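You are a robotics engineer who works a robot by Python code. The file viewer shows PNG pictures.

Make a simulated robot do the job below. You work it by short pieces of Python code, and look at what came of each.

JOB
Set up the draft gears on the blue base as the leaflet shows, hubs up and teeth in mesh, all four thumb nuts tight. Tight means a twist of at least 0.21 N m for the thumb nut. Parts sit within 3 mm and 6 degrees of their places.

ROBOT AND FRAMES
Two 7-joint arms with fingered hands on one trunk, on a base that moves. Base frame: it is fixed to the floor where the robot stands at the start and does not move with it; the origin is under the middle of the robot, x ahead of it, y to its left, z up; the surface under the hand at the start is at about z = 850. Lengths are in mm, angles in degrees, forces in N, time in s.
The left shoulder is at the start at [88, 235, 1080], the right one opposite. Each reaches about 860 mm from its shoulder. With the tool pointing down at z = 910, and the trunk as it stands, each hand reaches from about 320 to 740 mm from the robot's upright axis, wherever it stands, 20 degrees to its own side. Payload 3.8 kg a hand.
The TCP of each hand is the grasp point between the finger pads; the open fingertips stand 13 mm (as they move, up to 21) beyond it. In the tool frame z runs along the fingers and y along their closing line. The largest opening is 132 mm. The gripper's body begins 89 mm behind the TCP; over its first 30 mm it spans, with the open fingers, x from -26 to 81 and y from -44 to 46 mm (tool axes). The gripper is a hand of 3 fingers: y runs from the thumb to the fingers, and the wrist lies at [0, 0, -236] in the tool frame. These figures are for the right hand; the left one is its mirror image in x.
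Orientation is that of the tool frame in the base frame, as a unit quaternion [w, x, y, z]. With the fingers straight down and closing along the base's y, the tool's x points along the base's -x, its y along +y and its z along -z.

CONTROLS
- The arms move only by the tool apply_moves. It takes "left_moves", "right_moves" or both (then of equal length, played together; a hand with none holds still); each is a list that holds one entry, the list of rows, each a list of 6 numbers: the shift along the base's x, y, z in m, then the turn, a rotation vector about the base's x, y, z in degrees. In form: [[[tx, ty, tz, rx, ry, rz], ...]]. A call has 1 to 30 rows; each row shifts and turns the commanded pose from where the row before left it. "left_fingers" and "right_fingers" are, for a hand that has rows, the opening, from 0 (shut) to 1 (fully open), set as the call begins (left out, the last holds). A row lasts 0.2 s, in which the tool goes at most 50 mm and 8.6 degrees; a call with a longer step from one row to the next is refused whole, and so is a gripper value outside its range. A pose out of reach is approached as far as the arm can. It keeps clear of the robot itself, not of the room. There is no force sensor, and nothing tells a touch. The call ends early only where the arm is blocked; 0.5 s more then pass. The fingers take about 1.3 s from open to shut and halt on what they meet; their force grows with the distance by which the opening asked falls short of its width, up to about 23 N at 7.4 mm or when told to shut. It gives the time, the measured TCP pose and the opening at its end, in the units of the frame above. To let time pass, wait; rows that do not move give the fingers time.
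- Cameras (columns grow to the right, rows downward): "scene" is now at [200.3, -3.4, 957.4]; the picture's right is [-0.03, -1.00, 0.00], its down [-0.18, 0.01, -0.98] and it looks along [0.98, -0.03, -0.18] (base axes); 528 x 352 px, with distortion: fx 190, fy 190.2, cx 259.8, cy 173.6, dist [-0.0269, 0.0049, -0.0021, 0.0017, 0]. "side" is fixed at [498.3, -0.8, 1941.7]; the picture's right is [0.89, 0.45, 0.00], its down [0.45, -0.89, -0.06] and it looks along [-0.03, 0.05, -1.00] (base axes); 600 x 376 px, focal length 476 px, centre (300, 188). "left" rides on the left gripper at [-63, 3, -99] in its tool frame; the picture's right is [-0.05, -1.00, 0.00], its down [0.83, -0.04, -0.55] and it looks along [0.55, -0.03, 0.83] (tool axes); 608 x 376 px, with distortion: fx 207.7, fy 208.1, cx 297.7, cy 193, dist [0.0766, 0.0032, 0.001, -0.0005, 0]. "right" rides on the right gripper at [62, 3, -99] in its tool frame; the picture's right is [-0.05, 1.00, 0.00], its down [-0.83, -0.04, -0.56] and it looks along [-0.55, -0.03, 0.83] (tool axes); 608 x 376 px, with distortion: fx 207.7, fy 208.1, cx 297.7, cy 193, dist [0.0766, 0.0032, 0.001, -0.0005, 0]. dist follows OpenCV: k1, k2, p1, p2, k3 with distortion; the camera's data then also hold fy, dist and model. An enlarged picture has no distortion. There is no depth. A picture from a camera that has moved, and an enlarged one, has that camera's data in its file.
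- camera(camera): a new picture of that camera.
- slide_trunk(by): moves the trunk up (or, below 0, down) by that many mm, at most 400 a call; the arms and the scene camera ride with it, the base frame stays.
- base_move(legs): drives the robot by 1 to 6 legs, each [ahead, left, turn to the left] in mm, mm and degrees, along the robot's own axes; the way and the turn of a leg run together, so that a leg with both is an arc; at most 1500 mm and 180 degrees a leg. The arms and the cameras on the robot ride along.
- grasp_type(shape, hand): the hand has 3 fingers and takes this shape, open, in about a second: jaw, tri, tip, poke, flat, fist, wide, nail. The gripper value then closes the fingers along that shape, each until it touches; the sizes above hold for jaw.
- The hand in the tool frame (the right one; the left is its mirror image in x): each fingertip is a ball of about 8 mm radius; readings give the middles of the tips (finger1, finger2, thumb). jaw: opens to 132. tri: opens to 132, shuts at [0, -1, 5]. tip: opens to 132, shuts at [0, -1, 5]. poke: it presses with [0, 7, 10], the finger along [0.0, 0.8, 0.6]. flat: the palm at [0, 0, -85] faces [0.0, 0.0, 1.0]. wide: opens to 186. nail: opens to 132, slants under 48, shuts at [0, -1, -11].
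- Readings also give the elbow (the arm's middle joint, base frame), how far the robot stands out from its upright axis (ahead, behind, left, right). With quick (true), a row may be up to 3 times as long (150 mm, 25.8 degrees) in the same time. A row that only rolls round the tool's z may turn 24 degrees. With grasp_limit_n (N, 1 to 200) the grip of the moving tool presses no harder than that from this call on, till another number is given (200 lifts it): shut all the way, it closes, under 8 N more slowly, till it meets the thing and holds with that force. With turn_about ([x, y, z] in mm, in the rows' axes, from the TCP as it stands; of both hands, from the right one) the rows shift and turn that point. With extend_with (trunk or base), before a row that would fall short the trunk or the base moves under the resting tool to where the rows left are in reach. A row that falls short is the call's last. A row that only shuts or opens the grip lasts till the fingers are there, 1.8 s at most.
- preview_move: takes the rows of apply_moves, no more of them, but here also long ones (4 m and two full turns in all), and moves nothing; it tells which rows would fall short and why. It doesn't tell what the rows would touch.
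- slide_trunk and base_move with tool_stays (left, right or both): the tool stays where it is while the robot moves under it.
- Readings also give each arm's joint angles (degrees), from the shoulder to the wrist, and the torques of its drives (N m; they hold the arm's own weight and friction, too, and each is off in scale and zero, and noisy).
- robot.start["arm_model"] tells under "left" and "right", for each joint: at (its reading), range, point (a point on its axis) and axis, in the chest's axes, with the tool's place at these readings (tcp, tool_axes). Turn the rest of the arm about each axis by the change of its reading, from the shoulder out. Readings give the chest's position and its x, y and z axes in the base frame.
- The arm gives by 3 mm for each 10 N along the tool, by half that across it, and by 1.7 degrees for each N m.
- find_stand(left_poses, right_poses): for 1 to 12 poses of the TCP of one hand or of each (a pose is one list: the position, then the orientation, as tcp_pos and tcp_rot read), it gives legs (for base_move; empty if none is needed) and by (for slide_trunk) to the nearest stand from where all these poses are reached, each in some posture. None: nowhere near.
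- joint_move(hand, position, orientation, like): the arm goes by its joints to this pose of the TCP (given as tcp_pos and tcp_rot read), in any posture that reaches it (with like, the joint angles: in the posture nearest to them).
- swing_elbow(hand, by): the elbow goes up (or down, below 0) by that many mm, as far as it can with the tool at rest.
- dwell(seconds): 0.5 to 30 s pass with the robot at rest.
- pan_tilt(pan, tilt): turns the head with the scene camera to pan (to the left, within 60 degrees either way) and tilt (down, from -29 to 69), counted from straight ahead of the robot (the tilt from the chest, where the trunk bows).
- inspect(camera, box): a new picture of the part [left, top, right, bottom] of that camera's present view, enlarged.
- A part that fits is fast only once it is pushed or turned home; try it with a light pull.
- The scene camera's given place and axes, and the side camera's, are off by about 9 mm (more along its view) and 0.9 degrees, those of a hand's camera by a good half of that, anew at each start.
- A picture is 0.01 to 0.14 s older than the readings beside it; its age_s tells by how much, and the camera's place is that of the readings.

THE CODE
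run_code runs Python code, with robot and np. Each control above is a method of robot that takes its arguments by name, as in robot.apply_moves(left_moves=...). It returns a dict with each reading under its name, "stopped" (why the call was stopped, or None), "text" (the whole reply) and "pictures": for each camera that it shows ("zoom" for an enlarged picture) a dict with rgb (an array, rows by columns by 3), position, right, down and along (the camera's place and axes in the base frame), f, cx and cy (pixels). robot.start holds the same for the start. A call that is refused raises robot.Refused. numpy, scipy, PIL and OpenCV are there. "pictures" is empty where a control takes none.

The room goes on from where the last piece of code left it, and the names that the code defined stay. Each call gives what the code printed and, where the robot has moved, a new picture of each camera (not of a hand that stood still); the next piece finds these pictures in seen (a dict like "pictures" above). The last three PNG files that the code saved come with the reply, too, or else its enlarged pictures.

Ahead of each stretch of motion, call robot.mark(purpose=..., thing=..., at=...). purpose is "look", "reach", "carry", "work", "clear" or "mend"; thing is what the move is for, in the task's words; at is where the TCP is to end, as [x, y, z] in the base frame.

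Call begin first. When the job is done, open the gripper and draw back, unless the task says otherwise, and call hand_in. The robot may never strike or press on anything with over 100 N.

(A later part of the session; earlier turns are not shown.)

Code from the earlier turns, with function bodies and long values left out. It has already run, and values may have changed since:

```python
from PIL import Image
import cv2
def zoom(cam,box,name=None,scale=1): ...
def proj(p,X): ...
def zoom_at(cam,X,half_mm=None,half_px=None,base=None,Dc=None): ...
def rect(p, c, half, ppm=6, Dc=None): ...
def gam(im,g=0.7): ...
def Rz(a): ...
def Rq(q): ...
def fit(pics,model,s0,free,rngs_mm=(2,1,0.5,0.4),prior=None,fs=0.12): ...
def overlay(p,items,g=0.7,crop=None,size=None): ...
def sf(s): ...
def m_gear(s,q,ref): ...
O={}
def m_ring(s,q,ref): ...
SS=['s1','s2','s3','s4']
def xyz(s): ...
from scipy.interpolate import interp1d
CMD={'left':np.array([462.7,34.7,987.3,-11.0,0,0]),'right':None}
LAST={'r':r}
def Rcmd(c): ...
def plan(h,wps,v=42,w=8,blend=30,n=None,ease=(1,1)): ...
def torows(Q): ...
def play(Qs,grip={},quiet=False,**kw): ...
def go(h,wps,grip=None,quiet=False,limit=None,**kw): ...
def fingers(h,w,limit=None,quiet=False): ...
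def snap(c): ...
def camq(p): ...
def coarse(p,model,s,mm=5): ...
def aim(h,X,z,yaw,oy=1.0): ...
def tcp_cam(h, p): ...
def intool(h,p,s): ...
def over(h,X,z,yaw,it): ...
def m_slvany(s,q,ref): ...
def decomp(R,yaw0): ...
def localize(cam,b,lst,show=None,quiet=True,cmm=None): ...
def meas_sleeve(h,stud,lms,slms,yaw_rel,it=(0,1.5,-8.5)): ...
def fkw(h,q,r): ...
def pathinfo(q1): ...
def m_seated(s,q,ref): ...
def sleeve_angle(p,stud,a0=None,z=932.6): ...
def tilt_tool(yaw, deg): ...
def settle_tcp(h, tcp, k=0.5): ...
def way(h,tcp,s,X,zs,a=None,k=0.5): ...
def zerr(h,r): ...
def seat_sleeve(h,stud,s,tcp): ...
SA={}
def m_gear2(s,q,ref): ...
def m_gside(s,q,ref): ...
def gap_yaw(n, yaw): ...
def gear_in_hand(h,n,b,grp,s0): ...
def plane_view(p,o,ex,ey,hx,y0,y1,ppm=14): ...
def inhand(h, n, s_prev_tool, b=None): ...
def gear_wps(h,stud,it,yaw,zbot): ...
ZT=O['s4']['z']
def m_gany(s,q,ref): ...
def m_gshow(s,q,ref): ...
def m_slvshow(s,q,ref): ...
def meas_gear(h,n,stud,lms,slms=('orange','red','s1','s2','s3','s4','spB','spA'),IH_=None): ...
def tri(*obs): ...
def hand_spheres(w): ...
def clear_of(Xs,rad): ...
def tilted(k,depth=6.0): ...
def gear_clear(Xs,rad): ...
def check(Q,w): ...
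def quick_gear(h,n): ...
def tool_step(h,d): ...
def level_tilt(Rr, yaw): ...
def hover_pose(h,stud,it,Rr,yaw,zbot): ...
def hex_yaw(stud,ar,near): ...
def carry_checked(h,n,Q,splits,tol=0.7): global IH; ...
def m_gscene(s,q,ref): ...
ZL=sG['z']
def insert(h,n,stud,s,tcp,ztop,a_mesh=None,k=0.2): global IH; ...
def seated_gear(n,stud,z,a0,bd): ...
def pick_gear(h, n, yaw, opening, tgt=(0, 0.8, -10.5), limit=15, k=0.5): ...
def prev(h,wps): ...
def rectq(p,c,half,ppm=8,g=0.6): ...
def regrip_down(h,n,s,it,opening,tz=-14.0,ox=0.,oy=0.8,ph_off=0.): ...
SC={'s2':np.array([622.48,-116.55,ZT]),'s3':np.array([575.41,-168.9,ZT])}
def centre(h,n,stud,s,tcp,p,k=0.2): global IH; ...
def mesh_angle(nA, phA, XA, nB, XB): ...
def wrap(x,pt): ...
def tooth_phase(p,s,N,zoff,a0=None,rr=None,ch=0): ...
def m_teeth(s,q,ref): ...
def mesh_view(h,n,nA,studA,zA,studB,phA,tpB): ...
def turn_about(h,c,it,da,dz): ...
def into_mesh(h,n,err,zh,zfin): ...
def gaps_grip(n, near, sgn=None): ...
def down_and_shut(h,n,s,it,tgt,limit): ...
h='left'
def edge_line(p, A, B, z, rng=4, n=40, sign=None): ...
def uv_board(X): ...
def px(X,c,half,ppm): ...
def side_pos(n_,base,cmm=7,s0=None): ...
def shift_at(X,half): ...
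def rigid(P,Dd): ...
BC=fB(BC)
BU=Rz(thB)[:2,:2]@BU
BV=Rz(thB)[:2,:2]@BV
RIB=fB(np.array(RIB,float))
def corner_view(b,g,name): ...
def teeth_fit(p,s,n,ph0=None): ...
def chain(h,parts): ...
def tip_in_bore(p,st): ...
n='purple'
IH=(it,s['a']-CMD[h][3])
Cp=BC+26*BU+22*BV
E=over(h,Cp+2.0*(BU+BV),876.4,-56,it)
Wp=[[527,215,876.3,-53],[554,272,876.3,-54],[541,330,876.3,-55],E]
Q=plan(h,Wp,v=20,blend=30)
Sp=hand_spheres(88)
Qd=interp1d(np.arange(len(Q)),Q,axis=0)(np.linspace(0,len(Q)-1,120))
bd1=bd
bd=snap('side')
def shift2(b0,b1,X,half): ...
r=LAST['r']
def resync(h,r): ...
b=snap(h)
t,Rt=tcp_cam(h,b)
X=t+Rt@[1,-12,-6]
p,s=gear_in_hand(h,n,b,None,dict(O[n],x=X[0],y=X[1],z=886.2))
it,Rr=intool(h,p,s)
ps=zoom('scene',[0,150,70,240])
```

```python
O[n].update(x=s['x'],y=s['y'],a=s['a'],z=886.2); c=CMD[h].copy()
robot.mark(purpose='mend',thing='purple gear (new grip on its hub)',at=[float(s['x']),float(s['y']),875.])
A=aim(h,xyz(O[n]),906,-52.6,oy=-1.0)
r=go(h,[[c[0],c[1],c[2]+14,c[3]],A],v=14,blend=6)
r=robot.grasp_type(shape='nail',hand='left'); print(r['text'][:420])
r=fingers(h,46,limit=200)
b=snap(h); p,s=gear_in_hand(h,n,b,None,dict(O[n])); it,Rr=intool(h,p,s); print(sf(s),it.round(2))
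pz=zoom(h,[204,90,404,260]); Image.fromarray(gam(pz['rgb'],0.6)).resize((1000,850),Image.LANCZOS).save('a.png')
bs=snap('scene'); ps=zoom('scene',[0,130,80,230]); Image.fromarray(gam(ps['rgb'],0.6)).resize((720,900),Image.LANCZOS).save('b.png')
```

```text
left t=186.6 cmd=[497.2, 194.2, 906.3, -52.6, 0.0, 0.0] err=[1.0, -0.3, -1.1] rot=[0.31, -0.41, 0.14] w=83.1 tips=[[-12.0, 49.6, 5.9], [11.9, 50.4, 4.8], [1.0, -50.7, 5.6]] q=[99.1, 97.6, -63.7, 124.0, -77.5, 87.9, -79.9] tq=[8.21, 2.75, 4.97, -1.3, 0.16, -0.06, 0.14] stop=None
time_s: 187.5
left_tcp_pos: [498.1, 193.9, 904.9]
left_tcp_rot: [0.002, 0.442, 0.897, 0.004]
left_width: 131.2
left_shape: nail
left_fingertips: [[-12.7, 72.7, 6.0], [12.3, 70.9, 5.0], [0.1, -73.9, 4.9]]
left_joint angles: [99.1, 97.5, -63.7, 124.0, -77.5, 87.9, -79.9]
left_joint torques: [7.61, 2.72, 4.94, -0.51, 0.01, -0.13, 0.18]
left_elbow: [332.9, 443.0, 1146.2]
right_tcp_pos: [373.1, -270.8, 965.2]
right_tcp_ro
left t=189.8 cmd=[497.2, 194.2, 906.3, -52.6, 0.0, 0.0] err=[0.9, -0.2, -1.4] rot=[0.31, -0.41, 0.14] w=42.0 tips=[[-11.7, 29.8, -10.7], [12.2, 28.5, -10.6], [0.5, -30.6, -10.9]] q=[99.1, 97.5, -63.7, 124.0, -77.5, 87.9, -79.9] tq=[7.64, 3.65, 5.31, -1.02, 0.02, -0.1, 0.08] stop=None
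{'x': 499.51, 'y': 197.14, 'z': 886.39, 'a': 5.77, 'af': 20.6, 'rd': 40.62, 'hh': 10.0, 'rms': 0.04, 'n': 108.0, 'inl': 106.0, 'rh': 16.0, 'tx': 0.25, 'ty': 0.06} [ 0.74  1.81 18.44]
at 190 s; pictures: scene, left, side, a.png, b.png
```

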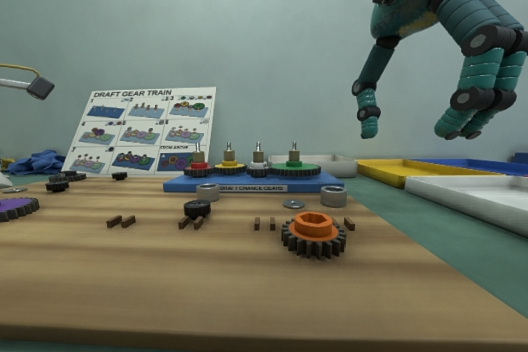

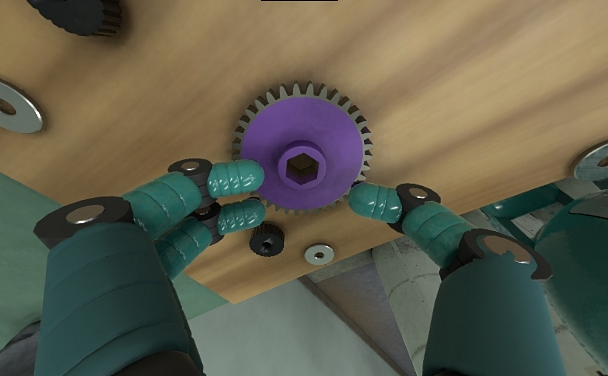

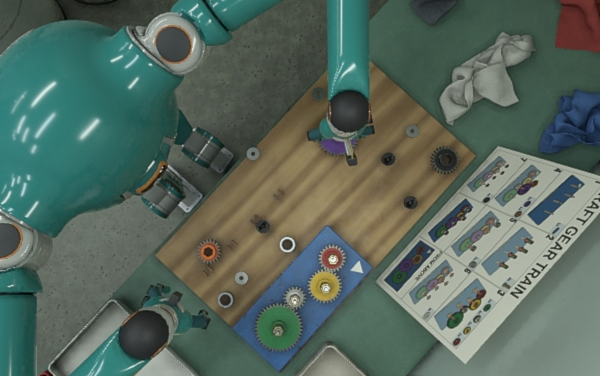

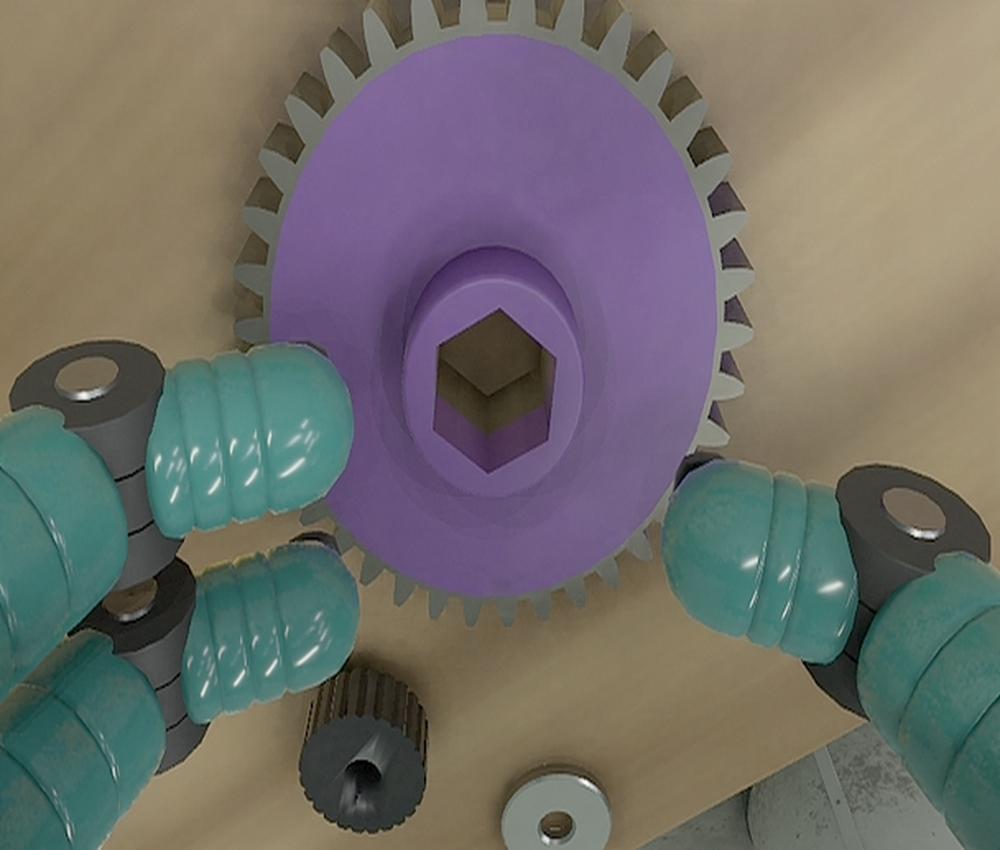

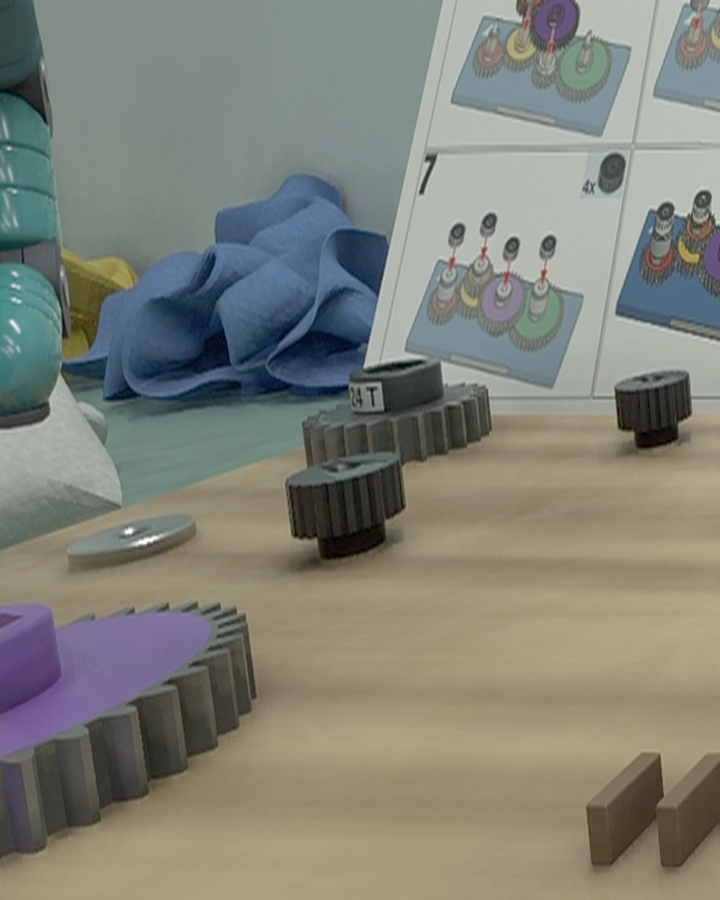

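```python
bd=snap('side')
def remap_board():
    global BC,BU,BV,RIB
    bd_=snap('side'); P_=[];D_=[];nm=[]
    for k in ONBOARD:
        try: p_,s_=side_pos(k,bd_,cmm=5)
        except Exception as e: continue
        if s_['rms']<0.2 and s_['inl']>0.6*s_['n']: P_.append(xyz(O[k])[:2]); D_.append((xyz(s_)-xyz(O[k]))[:2]); nm.append(k)
    f,th,e=rigid(P_,D_); print('board',nm,round(th,2),round(e,2),np.mean(D_,0).round(2))
    for k in ONBOARD+['black']:
        O[k]['x'],O[k]['y']=f(xyz(O[k]))
        if 'a' in O[k]: O[k]['a']+=th
    BC=f(BC); BU=Rz(th)[:2,:2]@BU; BV=Rz(th)[:2,:2]@BV; RIB=f(RIB)
ONBOARD=['orange','washA','washB','washC','washD','spA','spB','nutA','nutB','nutC','nutD']
remap_board()
sh=[shift2(bd1,bd,X,hf) for X,hf in (([672,-50,883],18),([609,-55,900],32),([622,-116,900],36),([575,-168,900],26),([573,-241,900],50))]; print(sh)
fS,thS,eS=rigid([[672,-50],[609,-55],[622,-116],[575,-168],[573,-241]],[a[:2] for a in sh]); print(thS,eS)
for k in SS:
    O[k]['x'],O[k]['y']=fS(xyz(O[k])); SC[k][:2]=fS(SC[k]); SA[k]+=thS
bs=snap('scene'); gs=localize('scene',bs,['orange','s1','s2','s3','s4','spB','spA','nutB','nutC'])
b=snap(h); g=localize(h,b,['nutA','washD','washA','washB','nutB']); b['grp']=g; t,Rt=tcp_cam(h,b); print(t,CMD[h])
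ps=zoom('scene',[0,155,24,185]); ps['cam']='scene'; ps['grp']=gs; q=camq(ps); im=gam(ps['rgb'],0.6).copy(); im=cv2.resize(im,None,fx=2,fy=2,interpolation=cv2.INTER_CUBIC)
for z in (-12,-8,-4,-2,0,2,4):
    for x in (-17.5,-12):
        u,v=proj(q,t+Rt@[x,26,z])[0]*2; cv2.circle(im,(int(u),int(v)),2,(255,0,255),-1)
    cv2.putText(im,str(z),(int(proj(q,t+Rt@[-17.5,26,z])[0][0]*2)+6,int(proj(q,t+Rt@[-17.5,26,z])[0][1]*2)+4),cv2.FONT_HERSHEY_SIMPLEX,0.45,(255,255,0),1)
Image.fromarray(im).save('a.png')
```

```text
board ['orange', 'washA', 'washB', 'washC', 'spA', 'spB', 'nutA', 'nutB', 'nutC', 'nutD'] -0.24 0.29 [1.67 1.98]
[array([1.01, 0.2 , 0.99]), array([0.97, 0.39, 0.97]), array([0.85, 0.35, 0.98]), array([0.45, 0.39, 0.97]), array([0.39, 0.52, 0.98])]
-0.1894586932447623 0.14511952426680635
C67 [-0.18 -0.04  0.    0.01  0.    0.02] {'orange': 0.04, 's2': 0.27, 'spB': 0.07, 'spA': 0.05, 'nutB': 0.05, 'nutC': 0.13}
L68 [-0.39 -0.01 -0.42 -0.02 -0.01  0.01] {'nutA': 0.05, 'washD': 0.04}
[498.0127706  195.28194792 904.36987746] [497.21114228 194.16792178 906.3        -52.6          0.
   0.        ]
at 190 s; pictures: a.png
```

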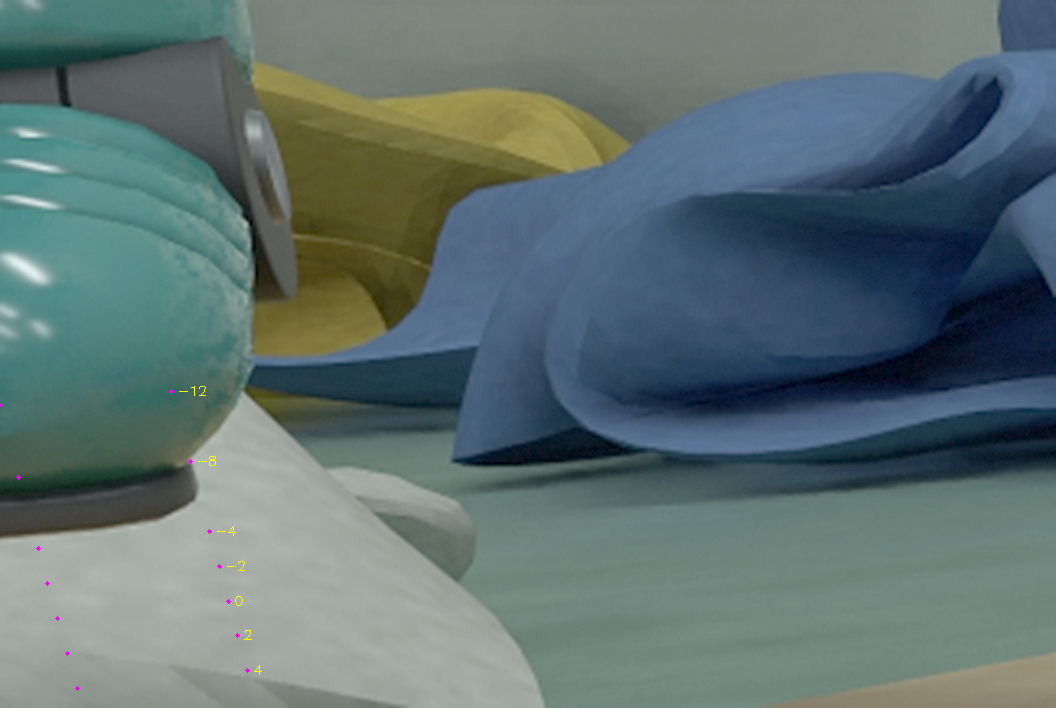

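```python
O[n].update(x=s['x']-0.39,y=s['y'])
robot.mark(purpose='mend',thing='purple gear (nail grip on its hub)',at=[float(s['x']),float(s['y']),871.])
A=aim(h,xyz(O[n]),870.3,CMD[h][3],oy=0.3); A[0]-=0.4
r=go(h,[A],v=12)
b=snap(h); p,s=gear_in_hand(h,n,b,None,dict(O[n])); it,Rr=intool(h,p,s); print('down',it.round(2),s['inl'],s['n'])
d=it-np.array([0,0.3,-14.7]); d[:2]*=np.abs(d[:2])>1.0; d[2]*=d[2]>0.4
c=CMD[h].copy(); dn=tool_step(h,d)
if np.any(d): r=go(h,[dn],n=1)
r=fingers(h,0,limit=200)
b=snap(h); p,s=gear_in_hand(h,n,b,None,s); it,Rr=intool(h,p,s); print('shut',sf(s),it.round(2),'tcp-cmd',(tcp_cam(h,b)[0]-CMD[h][:3]).round(2))
Image.fromarray(overlay(p,[(m_gear,s)],crop=1.1,size=800)).save('a.png')
```

```text
left t=191.2 cmd=[498.4, 196.6, 870.6, -52.6, 0.0, 0.0] err=[-1.0, -0.4, 1.3] rot=[0.31, -0.41, 0.14] w=43.9 tips=[[-11.7, 31.2, -11.1], [12.6, 31.6, -11.6], [-0.1, -31.6, -12.3]] q=[94.9, 97.1, -65.4, 124.8, -81.5, 83.5, -79.9] tq=[6.81, 3.56, 4.04, 0.0, 0.07, -0.22, 0.07] stop=None
down [ -1.18   0.19 -15.31] 101 101
left t=191.7 cmd=[499.1, 195.6, 870.6, -52.6, 0.0, 0.0] err=[-1.2, 0.6, 1.1] rot=[0.36, -0.31, 0.14] w=44.2 tips=[[-11.7, 31.2, -11.1], [12.6, 31.6, -11.6], [-0.1, -31.6, -12.3]] q=[94.9, 97.0, -65.4, 124.7, -81.6, 83.5, -79.9] tq=[7.17, 2.68, 4.29, -0.97, -0.09, -0.31, 0.05] stop=None
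left t=192.4 cmd=[499.1, 195.6, 870.6, -52.6, 0.0, 0.0] err=[-0.3, 0.2, -0.8] rot=[0.26, -0.26, 0.14] w=34.0 tips=[[-12.8, 23.4, -11.0], [11.6, 22.3, -11.7], [-0.1, -25.0, -11.5]] q=[94.9, 96.9, -65.4, 124.6, -81.5, 83.5, -79.9] tq=[7.07, 3.41, 4.96, -0.23, -0.09, -0.13, 0.12] stop=None
shut {'x': 498.31, 'y': 196.95, 'z': 886.14, 'a': 5.85, 'af': 20.6, 'rd': 40.62, 'hh': 10.0, 'rms': 0.05, 'n': 99.0, 'inl': 98.0, 'rh': 16.0, 'tx': 0.2, 'ty': 0.18} [ -0.34  -0.25 -15.9 ] tcp-cmd [-0.7   1.86 -0.35]
at 192 s; pictures: scene, left, side, a.png
```

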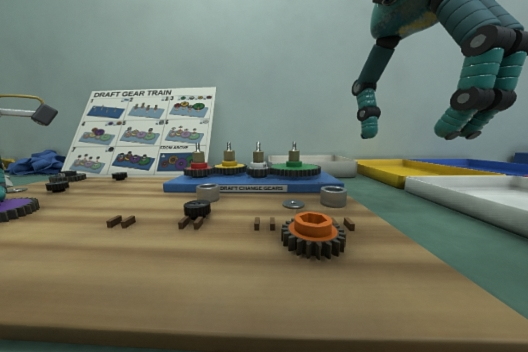

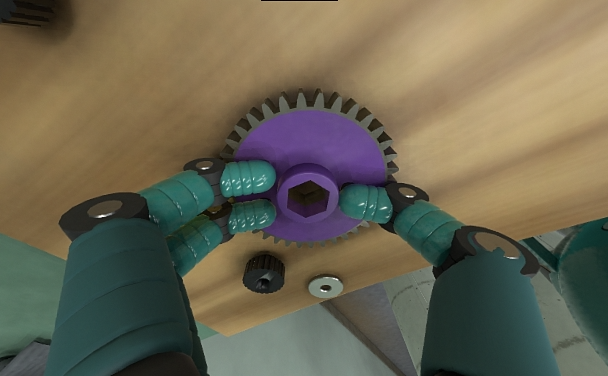

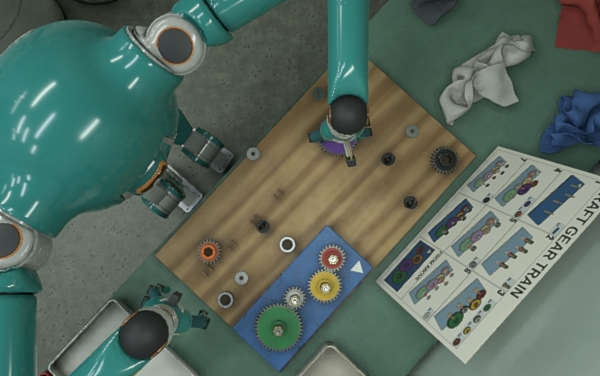

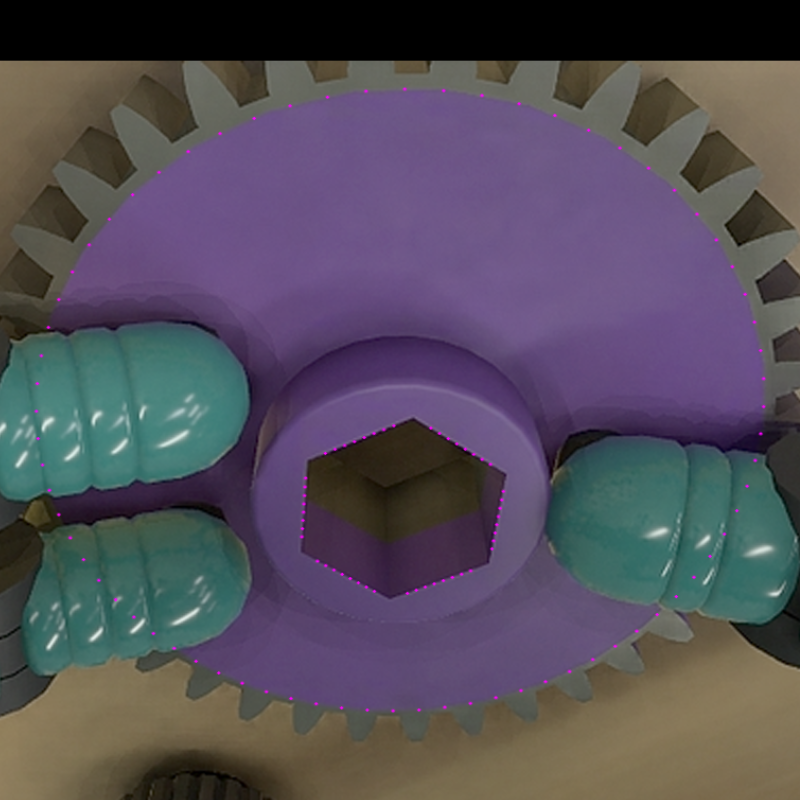

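```python
c=CMD[h].copy(); up=c+[0,0,1.6,0,0,0]
r=play({h:np.array([c,up,up,up])},{h:0})
b=snap(h); p,s=gear_in_hand(h,n,b,None,s); it,Rr=intool(h,p,s); print('shut',sf(s),it.round(2),'tcp-cmd',(tcp_cam(h,b)[0]-CMD[h][:3]).round(2))
Image.fromarray(overlay(p,[(m_gear,s)],crop=1.1,size=800)).save('a.png')
```

```text
left t=193.5 cmd=[499.1, 195.6, 872.2, -52.6, 0.0, 0.0] err=[-0.5, 1.4, -0.5] rot=[0.41, -0.46, 0.14] w=22.5 tips=[[-11.8, 17.4, -10.7], [12.2, 18.6, -10.0], [-0.2, -22.7, -12.6]] q=[95.0, 96.9, -65.3, 124.8, -81.6, 83.6, -79.7] tq=[8.18, 3.99, 5.16, 0.16, 0.34, -0.22, 0.2] stop=None
shut {'x': 499.13, 'y': 198.75, 'z': 886.4, 'a': 5.77, 'af': 20.6, 'rd': 40.62, 'hh': 10.0, 'rms': 0.06, 'n': 97.0, 'inl': 96.0, 'rh': 16.0, 'tx': 0.29, 'ty': 0.15} [ -0.49  -0.14 -15.01] tcp-cmd [-0.01  3.76 -0.8 ]
at 193 s; pictures: scene, left, side, a.png
```

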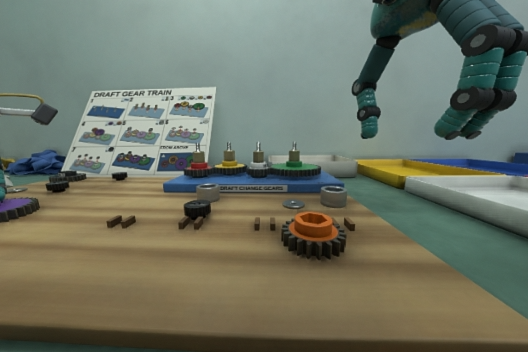

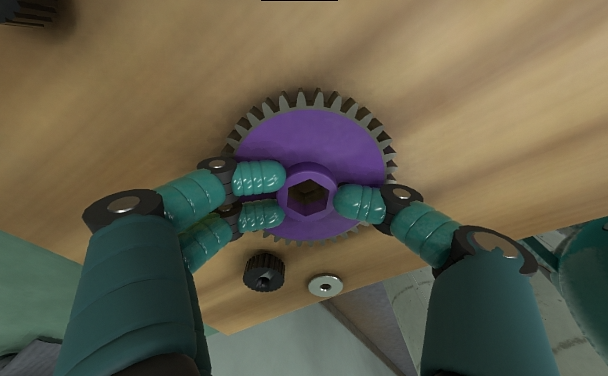

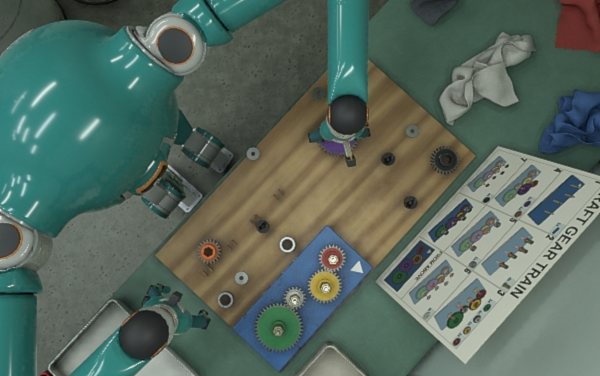

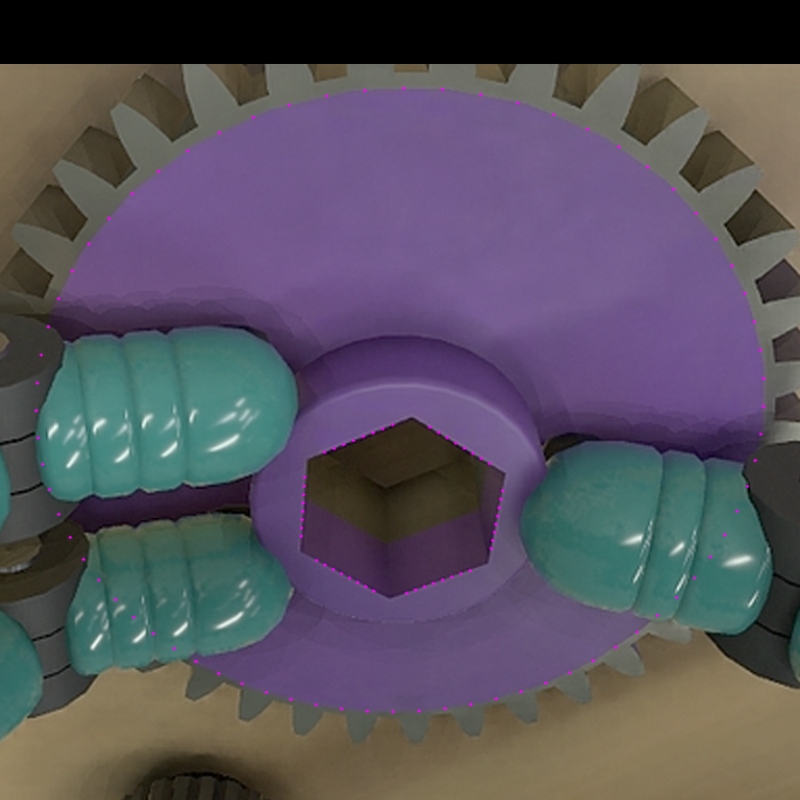

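```python
IH=(it,s['a']-CMD[h][3]); c=CMD[h].copy()
robot.mark(purpose='carry',thing='purple gear',at=[575.,-167.,917.])
r=go(h,[[c[0],c[1],c[2]+9,c[3]]],v=6)
p,s,it=inhand(h,n,IH); print(sf(s),it.round(2))
Image.fromarray(overlay(p,[(m_gear,s)],crop=1.1,size=700)).save('a.png')
```

```text
left t=194.7 cmd=[499.1, 195.6, 881.2, -52.6, 0.0, 0.0] err=[1.0, 0.4, -1.8] rot=[0.41, -0.46, 0.14] w=22.0 tips=[[-12.5, 18.6, -9.7], [12.2, 18.6, -10.0], [-0.2, -22.7, -12.6]] q=[95.8, 97.0, -64.5, 124.3, -80.6, 84.9, -80.1] tq=[9.93, 4.88, 6.77, -1.04, 0.14, 0.0, 0.13] stop=None
{'x': 501.76, 'y': 196.97, 'z': 893.8, 'a': 6.05, 'af': 20.6, 'rd': 40.62, 'hh': 10.0, 'rms': 0.05, 'n': 97.0, 'inl': 95.0, 'rh': 16.0, 'tx': -0.29, 'ty': 0.82} [ -0.5    0.15 -14.74]
at 195 s; pictures: scene, left, side, a.png
```

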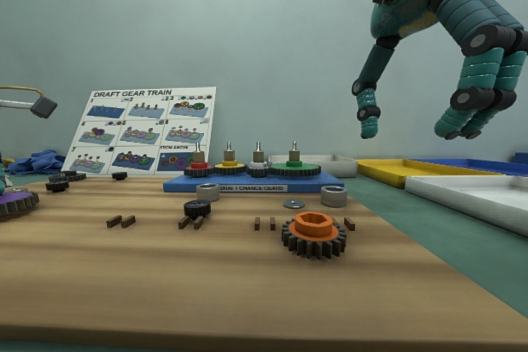

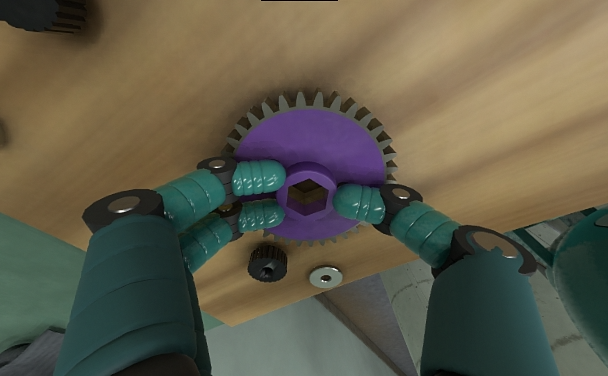

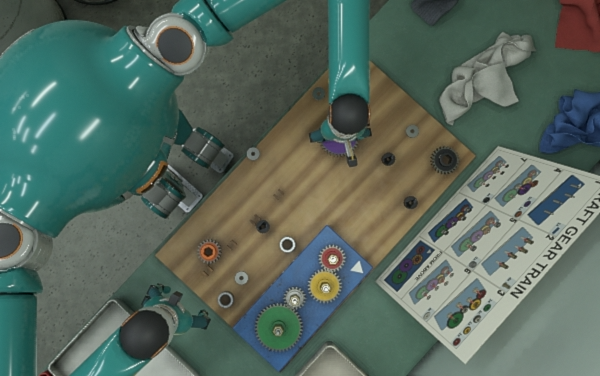

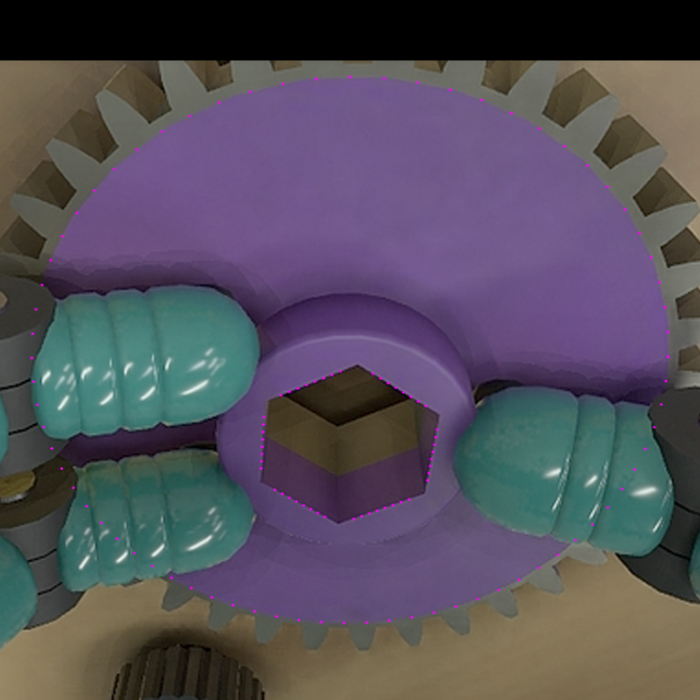

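```python
IH=(it,s['a']-CMD[h][3]); Rr=intool(h,p,s)[1]; st='s3'
bd=snap('side'); pz=zoom_at('side',xyz(O[st])-[0,0,17],half_mm=30,base=bd); pz['grp']='side'; sa=sleeve_angle(pz,st,SA[st]); print(sf(sa),SA[st])
yw=hex_yaw(st,IH[1],-76); H=hover_pose(h,st,it,Rr,yw,ZT-17+3.5); print(np.round(H,2))
c=CMD[h].copy()
Q=chain(h,[([[512,110,884,-60],[525,45,915,-67],[545,-40,972,yw]+H[4:],[H[0],H[1],968,yw]+H[4:]],dict(v=32,blend=30)),([H],dict(v=12))]); print(Q.round(0)[:,:4].tolist())
r=play({h:Q[:5]})
p,s,it=inhand(h,n,IH); print(sf(s),it.round(2))
```

```text
{'rb': 7.25, 'at': 17.9, 'af': 20.0, 'rf': 15.95, 'hf': 43.3, 'x': 575.36, 'y': -166.88, 'z': 932.6, 'a': 42.5, 'rms': 0.1, 'n': 50.0, 'inl': 50.0} 42.44340682464301
[ 5.7565e+02 -1.6673e+02  9.4310e+02 -7.6210e+01  1.9000e-01 -1.5600e+00]
[[499.0, 196.0, 881.0, -53.0], [501.0, 186.0, 882.0, -53.0], [505.0, 156.0, 882.0, -56.0], [510.0, 125.0, 884.0, -59.0], [515.0, 95.0, 892.0, -62.0], [521.0, 66.0, 905.0, -65.0], [527.0, 39.0, 920.0, -68.0], [533.0, 12.0, 937.0, -71.0], [539.0, -14.0, 954.0, -73.0], [545.0, -42.0, 968.0, -76.0], [553.0, -72.0, 971.0, -76.0], [560.0, -103.0, 970.0, -76.0], [568.0, -134.0, 969.0, -76.0], [574.0, -159.0, 968.0, -76.0], [576.0, -167.0, 968.0, -76.0], [576.0, -167.0, 965.0, -76.0], [576.0, -167.0, 954.0, -76.0], [576.0, -167.0, 946.0, -76.0], [576.0, -167.0, 943.0, -76.0]]
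left t=196.0 cmd=[515.2, 94.5, 892.0, -61.7, 0.0, 0.0] err=[0.4, 1.1, -1.0] rot=[0.47, -0.55, 0.1] w=21.9 tips=[[-12.5, 18.6, -9.7], [12.2, 18.6, -10.0], [-0.2, -22.7, -12.6]] q=[103.0, 78.1, -64.9, 118.8, -82.7, 91.6, -75.4] tq=[12.72, 4.05, 7.05, -0.23, -0.01, -0.11, 0.1] stop=None
{'x': 516.52, 'y': 95.65, 'z': 905.99, 'a': -3.18, 'af': 20.6, 'rd': 40.62, 'hh': 10.0, 'rms': 0.05, 'n': 97.0, 'inl': 94.0, 'rh': 16.0, 'tx': -0.16, 'ty': 0.94} [ -0.49   0.23 -14.7 ]
at 196 s; pictures: scene, left, side, 1184_zoom.png, 1187_zoom.png
```

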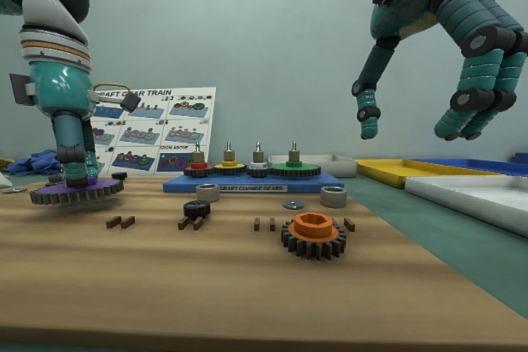

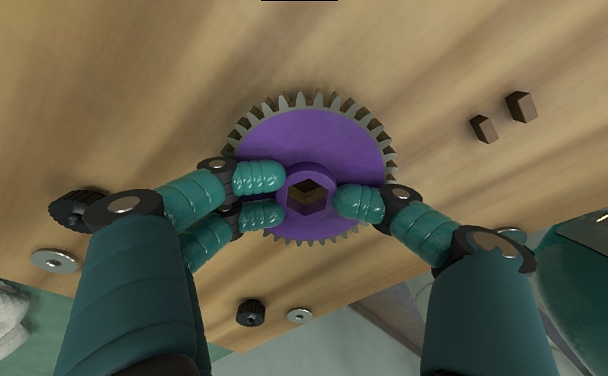

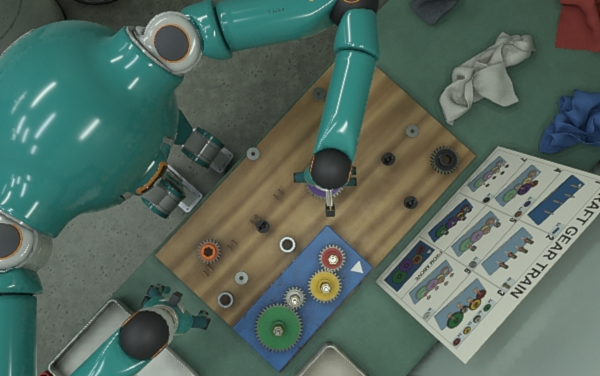

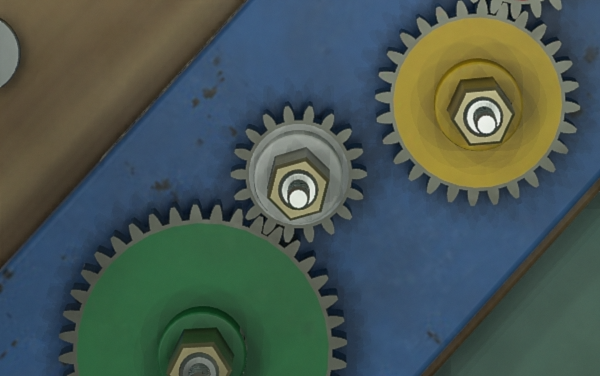

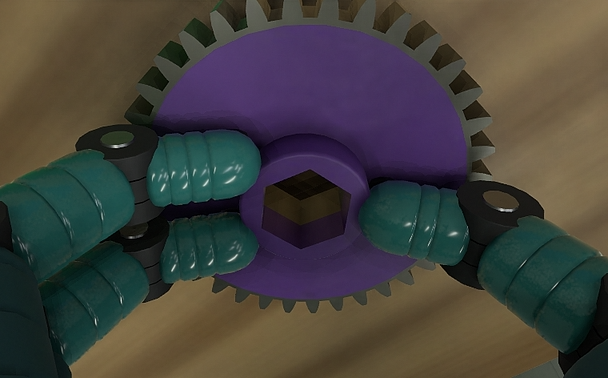

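```python
IH=(it,s['a']-CMD[h][3])
r=carry_checked(h,n,Q[4:],[])
s,tcp,p,ps=meas_gear(h,n,st,['s1','s2','s4','spA','nutD','washC','spB'],slms=('orange','s1','s2','s4','spB','spA'))
t_=tip_in_bore(p,st); print('tip',(xyz(t_)-xyz(O[st])).round(2),t_['inl'],t_['rms'], 'SC',(SC[st]-xyz(O[st])).round(2))
```

```text
[ 576. -167.  943.  -76.    0.   -2.] w 21.6 [ -0.54   0.3  -14.49] 58.9 91
L69 [-0.45  0.1   1.32 -0.02 -0.01 -0.07] {'s1': 0.32, 's4': 0.21, 'spA': 0.12, 'nutD': 0.03, 'washC': 0.06, 'spB': 0.05}
C70 [-0.25 -0.18 -0.06 -0.01 -0.02  0.06] {'orange': 0.06, 's2': 0.16, 'spB': 0.11, 'spA': 0.13}
{'x': 575.75, 'y': -166.46, 'z': 955.62, 'a': -17.37, 'af': 20.6, 'rd': 40.62, 'hh': 10.0, 'rms': 0.06, 'n': 96.0, 'inl': 91.0, 'rh': 16.0, 'tx': 0.23, 'ty': -0.28}
bottom-sleevetop [0.24 0.45 1.6 ] hex diff 0.18 in tool [ -0.55   0.3  -14.52] tcp-cmd [ 0.29  0.81 -2.  ]
tip [-0.12 -0.03  0.  ] 30 0.0401694302521505 SC [-0.15 -0.16  0.01]
at 199 s; pictures: scene, left, side, a.png, b.png
```

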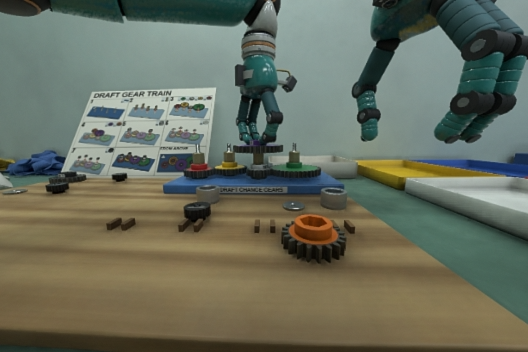

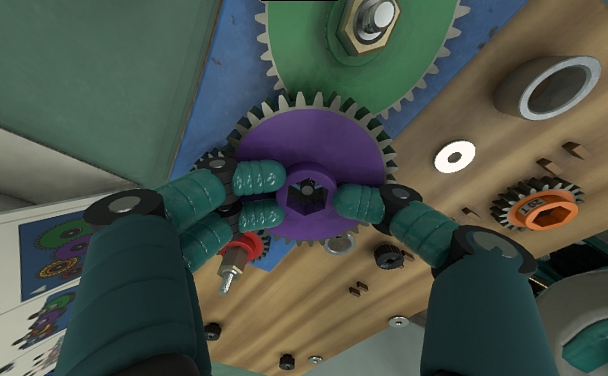

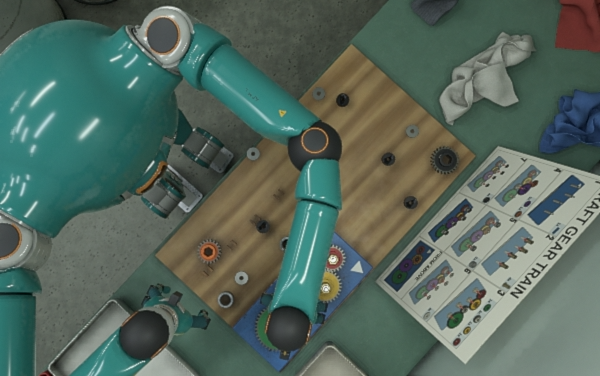

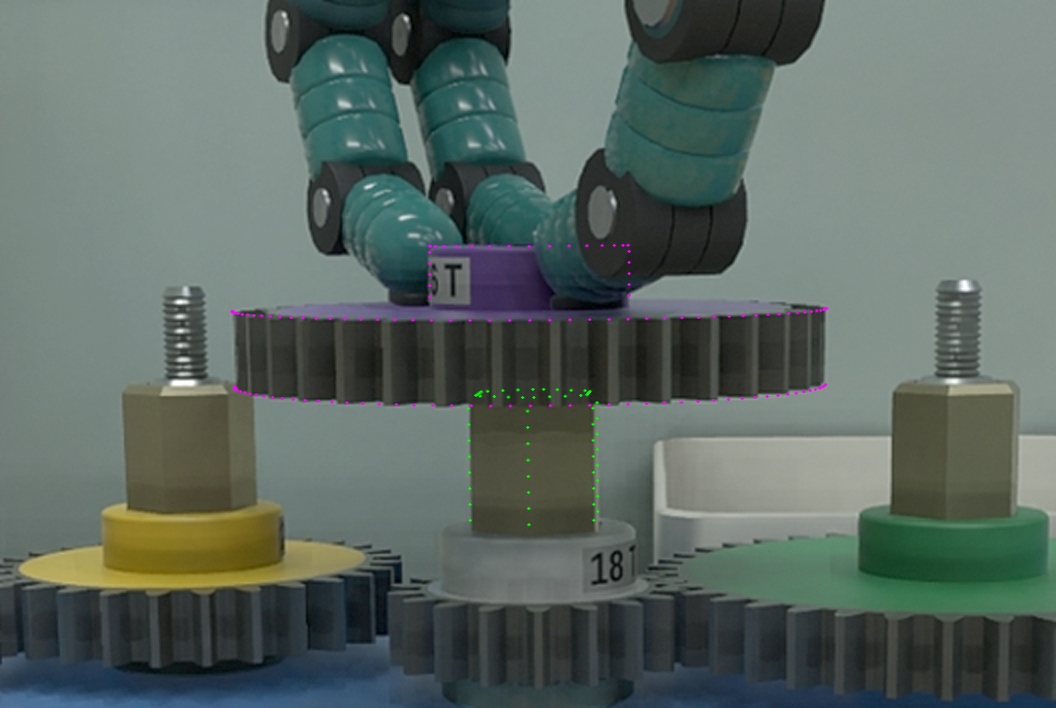

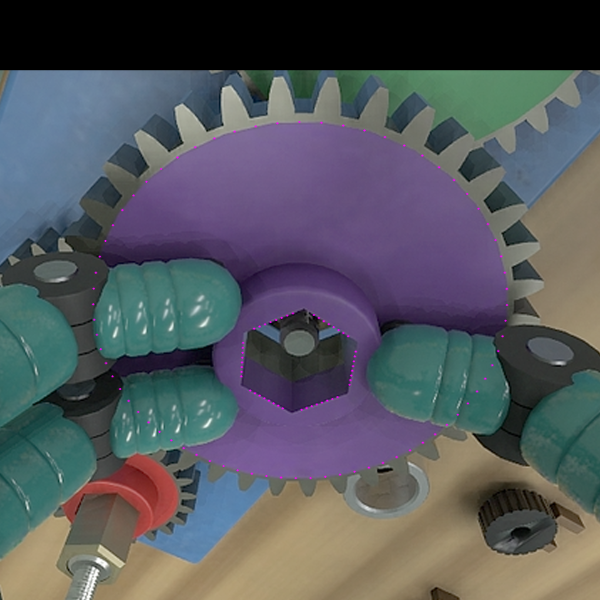

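```python
IH=(intool(h,p,s)[0],s['a']-CMD[h][3]); aT=s['a']-wrap(s['a']-SA[st],60)
Wy=way(h,tcp,s,SC[st],[ZT+6.2,ZT-2,ZL+22-0.6],a=aT,k=0.0)
r=go(h,Wy[:2],v=3.5,blend=0.5); print('z err',zerr(h,r))
assert zerr(h,r)<2.0
r=go(h,Wy[2:],v=6); print('z err',zerr(h,r))
def where_gear(h,n,lms):
    b=snap(h); g=localize(h,b,lms); b['grp']=g
    t,Rt=tcp_cam(h,b); X=t+Rt@IH[0]; p,s=gear_in_hand(h,n,b,g,dict(O[n],x=X[0],y=X[1],z=X[2],a=CMD[h][3]+IH[1])); it,Rr=intool(h,p,s); print(sf(s),it.round(2)); return p,s,it
p,s,it=where_gear(h,n,['s1','s2','s4','spA','nutD','washC','spB'])
bs=snap('scene'); ps=zoom_at('scene',[580,-167,920],half_px=35,base=bs); Image.fromarray(gam(ps['rgb'],0.6)).resize((800,800),Image.LANCZOS).save('b.png')
```

```text
left t=200.3 cmd=[575.3, -167.3, 934.5, -76.4, -0.0, -1.3] err=[0.1, 1.2, -1.7] rot=[0.6, -0.62, -0.12] w=21.5 tips=[[-11.5, 17.7, -9.8], [12.2, 18.6, -10.0], [-0.2, -22.7, -12.6]] q=[120.6, 30.5, -69.4, 69.6, -88.1, 98.2, -89.8] tq=[19.52, 3.63, 6.21, -0.17, -0.11, -0.27, 0.16] stop=None
z err -1.4085634684328852
left t=201.6 cmd=[575.3, -167.3, 919.1, -76.4, -0.0, -1.3] err=[1.1, -0.3, 0.3] rot=[0.44, -0.64, -0.12] w=21.5 tips=[[-11.5, 17.7, -9.8], [11.7, 17.7, -10.0], [-0.2, -22.7, -12.6]] q=[119.3, 30.4, -69.9, 70.3, -88.9, 96.9, -89.6] tq=[19.01, 3.26, 6.81, -0.31, -0.19, -0.3, 0.13] stop=None
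z err 0.6113432276348931
L71 [-2.12  0.22  0.01 -0.15 -0.01 -0.05] {'s1': 0.14, 's4': 0.23, 'spA': 0.1, 'nutD': 0.04, 'washC': 0.09}
{'x': 576.01, 'y': -167.03, 'z': 933.21, 'a': -17.68, 'af': 20.6, 'rd': 40.62, 'hh': 10.0, 'rms': 0.06, 'n': 95.0, 'inl': 89.0, 'rh': 16.0, 'tx': 0.26, 'ty': 0.29} [ -0.55   0.25 -14.45]
at 202 s; pictures: scene, left, side, b.png
```

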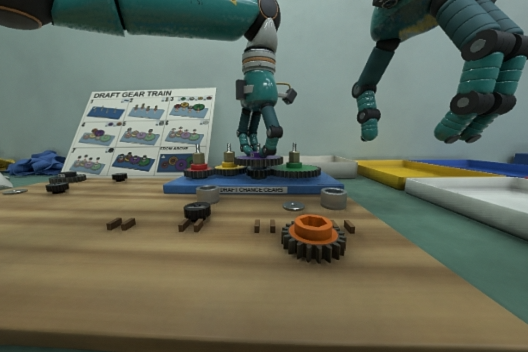

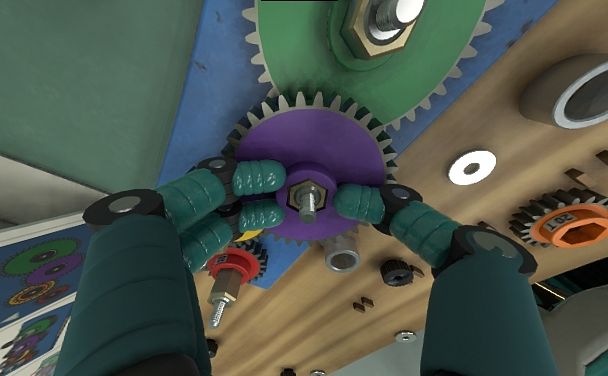

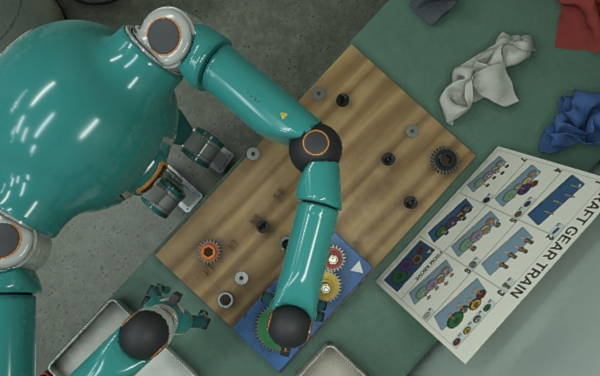

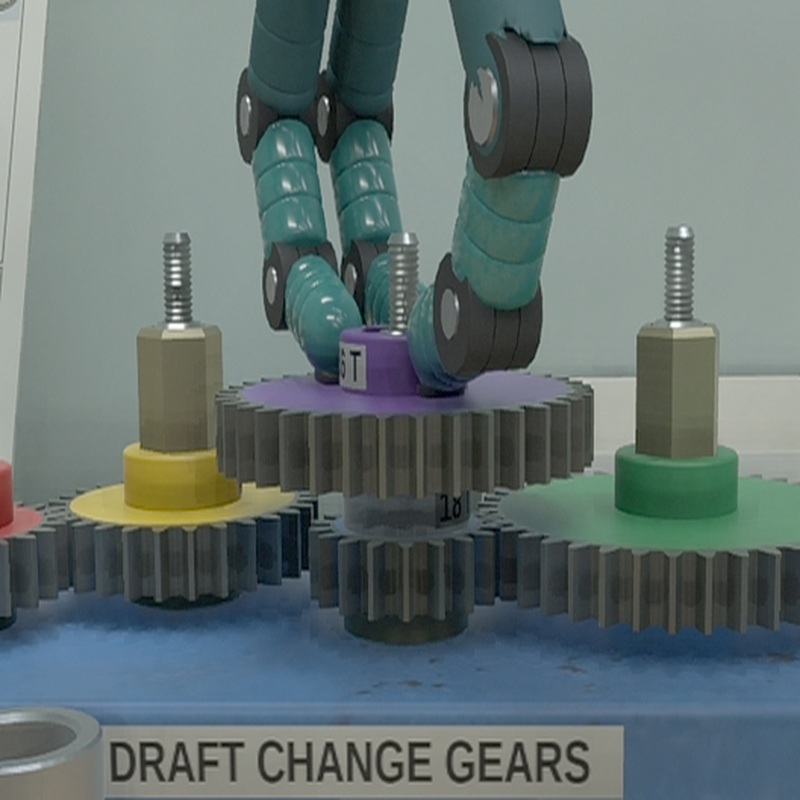

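```python
c=CMD[h].copy(); dn=c+[0,0,-1.3,0,0,0]
r=play({h:np.array([c,dn])},quiet=True)
robot.mark(purpose='clear',thing='purple gear',at=[float(c[0]),float(c[1]),958.])
r=fingers(h,44,quiet=True)
A=aim(h,xyz(O['spA']),897,-76,oy=0.3)
Q=chain(h,[([[c[0],c[1],960,c[3]],[A[0]+10,A[1]-15,950,-76],A],dict(v=32,blend=18))]); print(Q.round(0)[:,:4].tolist())
r=play({h:Q[:3]},quiet=True)
robot.mark(purpose='reach',thing='spacer',at=[float(A[0]),float(A[1]),862.])
r=play({h:Q[2:]})
def ring_fit(h,n,b,g,s0,tilt=False,half=26,cmm=4):
    p=zoom_at(h,xyz(s0),half_mm=half,base=b); p['grp']=g
    s=coarse(p,m_ring,s0,cmm); s=fit([p],m_ring,dict(s,tx=s0.get('tx',0.),ty=s0.get('ty',0.)),['x','y','z']+(['tx','ty'] if tilt else []),(1.0,0.6,0.4)); return p,s
b=snap(h); p,s=ring_fit(h,'spA',b,None,O['spA']); it,Rr=intool(h,p,s); print(sf(s),it.round(2),xyz(O['spA']).round(2))
Image.fromarray(overlay(p,[(m_ring,s)],crop=2,size=600)).save('a.png')
```

```text
[[575.0, -167.0, 918.0, -76.0], [575.0, -167.0, 927.0, -76.0], [573.0, -165.0, 954.0, -76.0], [557.0, -142.0, 957.0, -76.0], [540.0, -118.0, 954.0, -76.0], [523.0, -95.0, 949.0, -76.0], [514.0, -81.0, 927.0, -76.0], [510.0, -75.0, 905.0, -76.0], [508.0, -73.0, 897.0, -76.0]]
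left t=205.9 cmd=[508.2, -72.9, 897.3, -76.0, 0.0, 0.0] err=[1.4, 1.5, -0.9] rot=[0.12, -0.97, 0.06] w=42.8 tips=[[-12.4, 30.5, -10.4], [11.4, 29.8, -11.9], [-1.2, -31.9, -12.1]] q=[111.9, 48.9, -68.3, 103.3, -86.3, 95.0, -75.6] tq=[14.29, 2.84, 5.89, 0.31, -0.03, -0.2, 0.15] stop=None
{'x': 508.97, 'y': -71.28, 'z': 886.62, 'ri': 12.78, 'ro': 16.43, 'rms': 0.1, 'n': 93.0, 'inl': 82.0, 'tx': 0.0, 'ty': 0.0} [-0.44 -1.02  9.86] [508.63 -72.43 886.09]
at 206 s; pictures: scene, left, side, a.png
```

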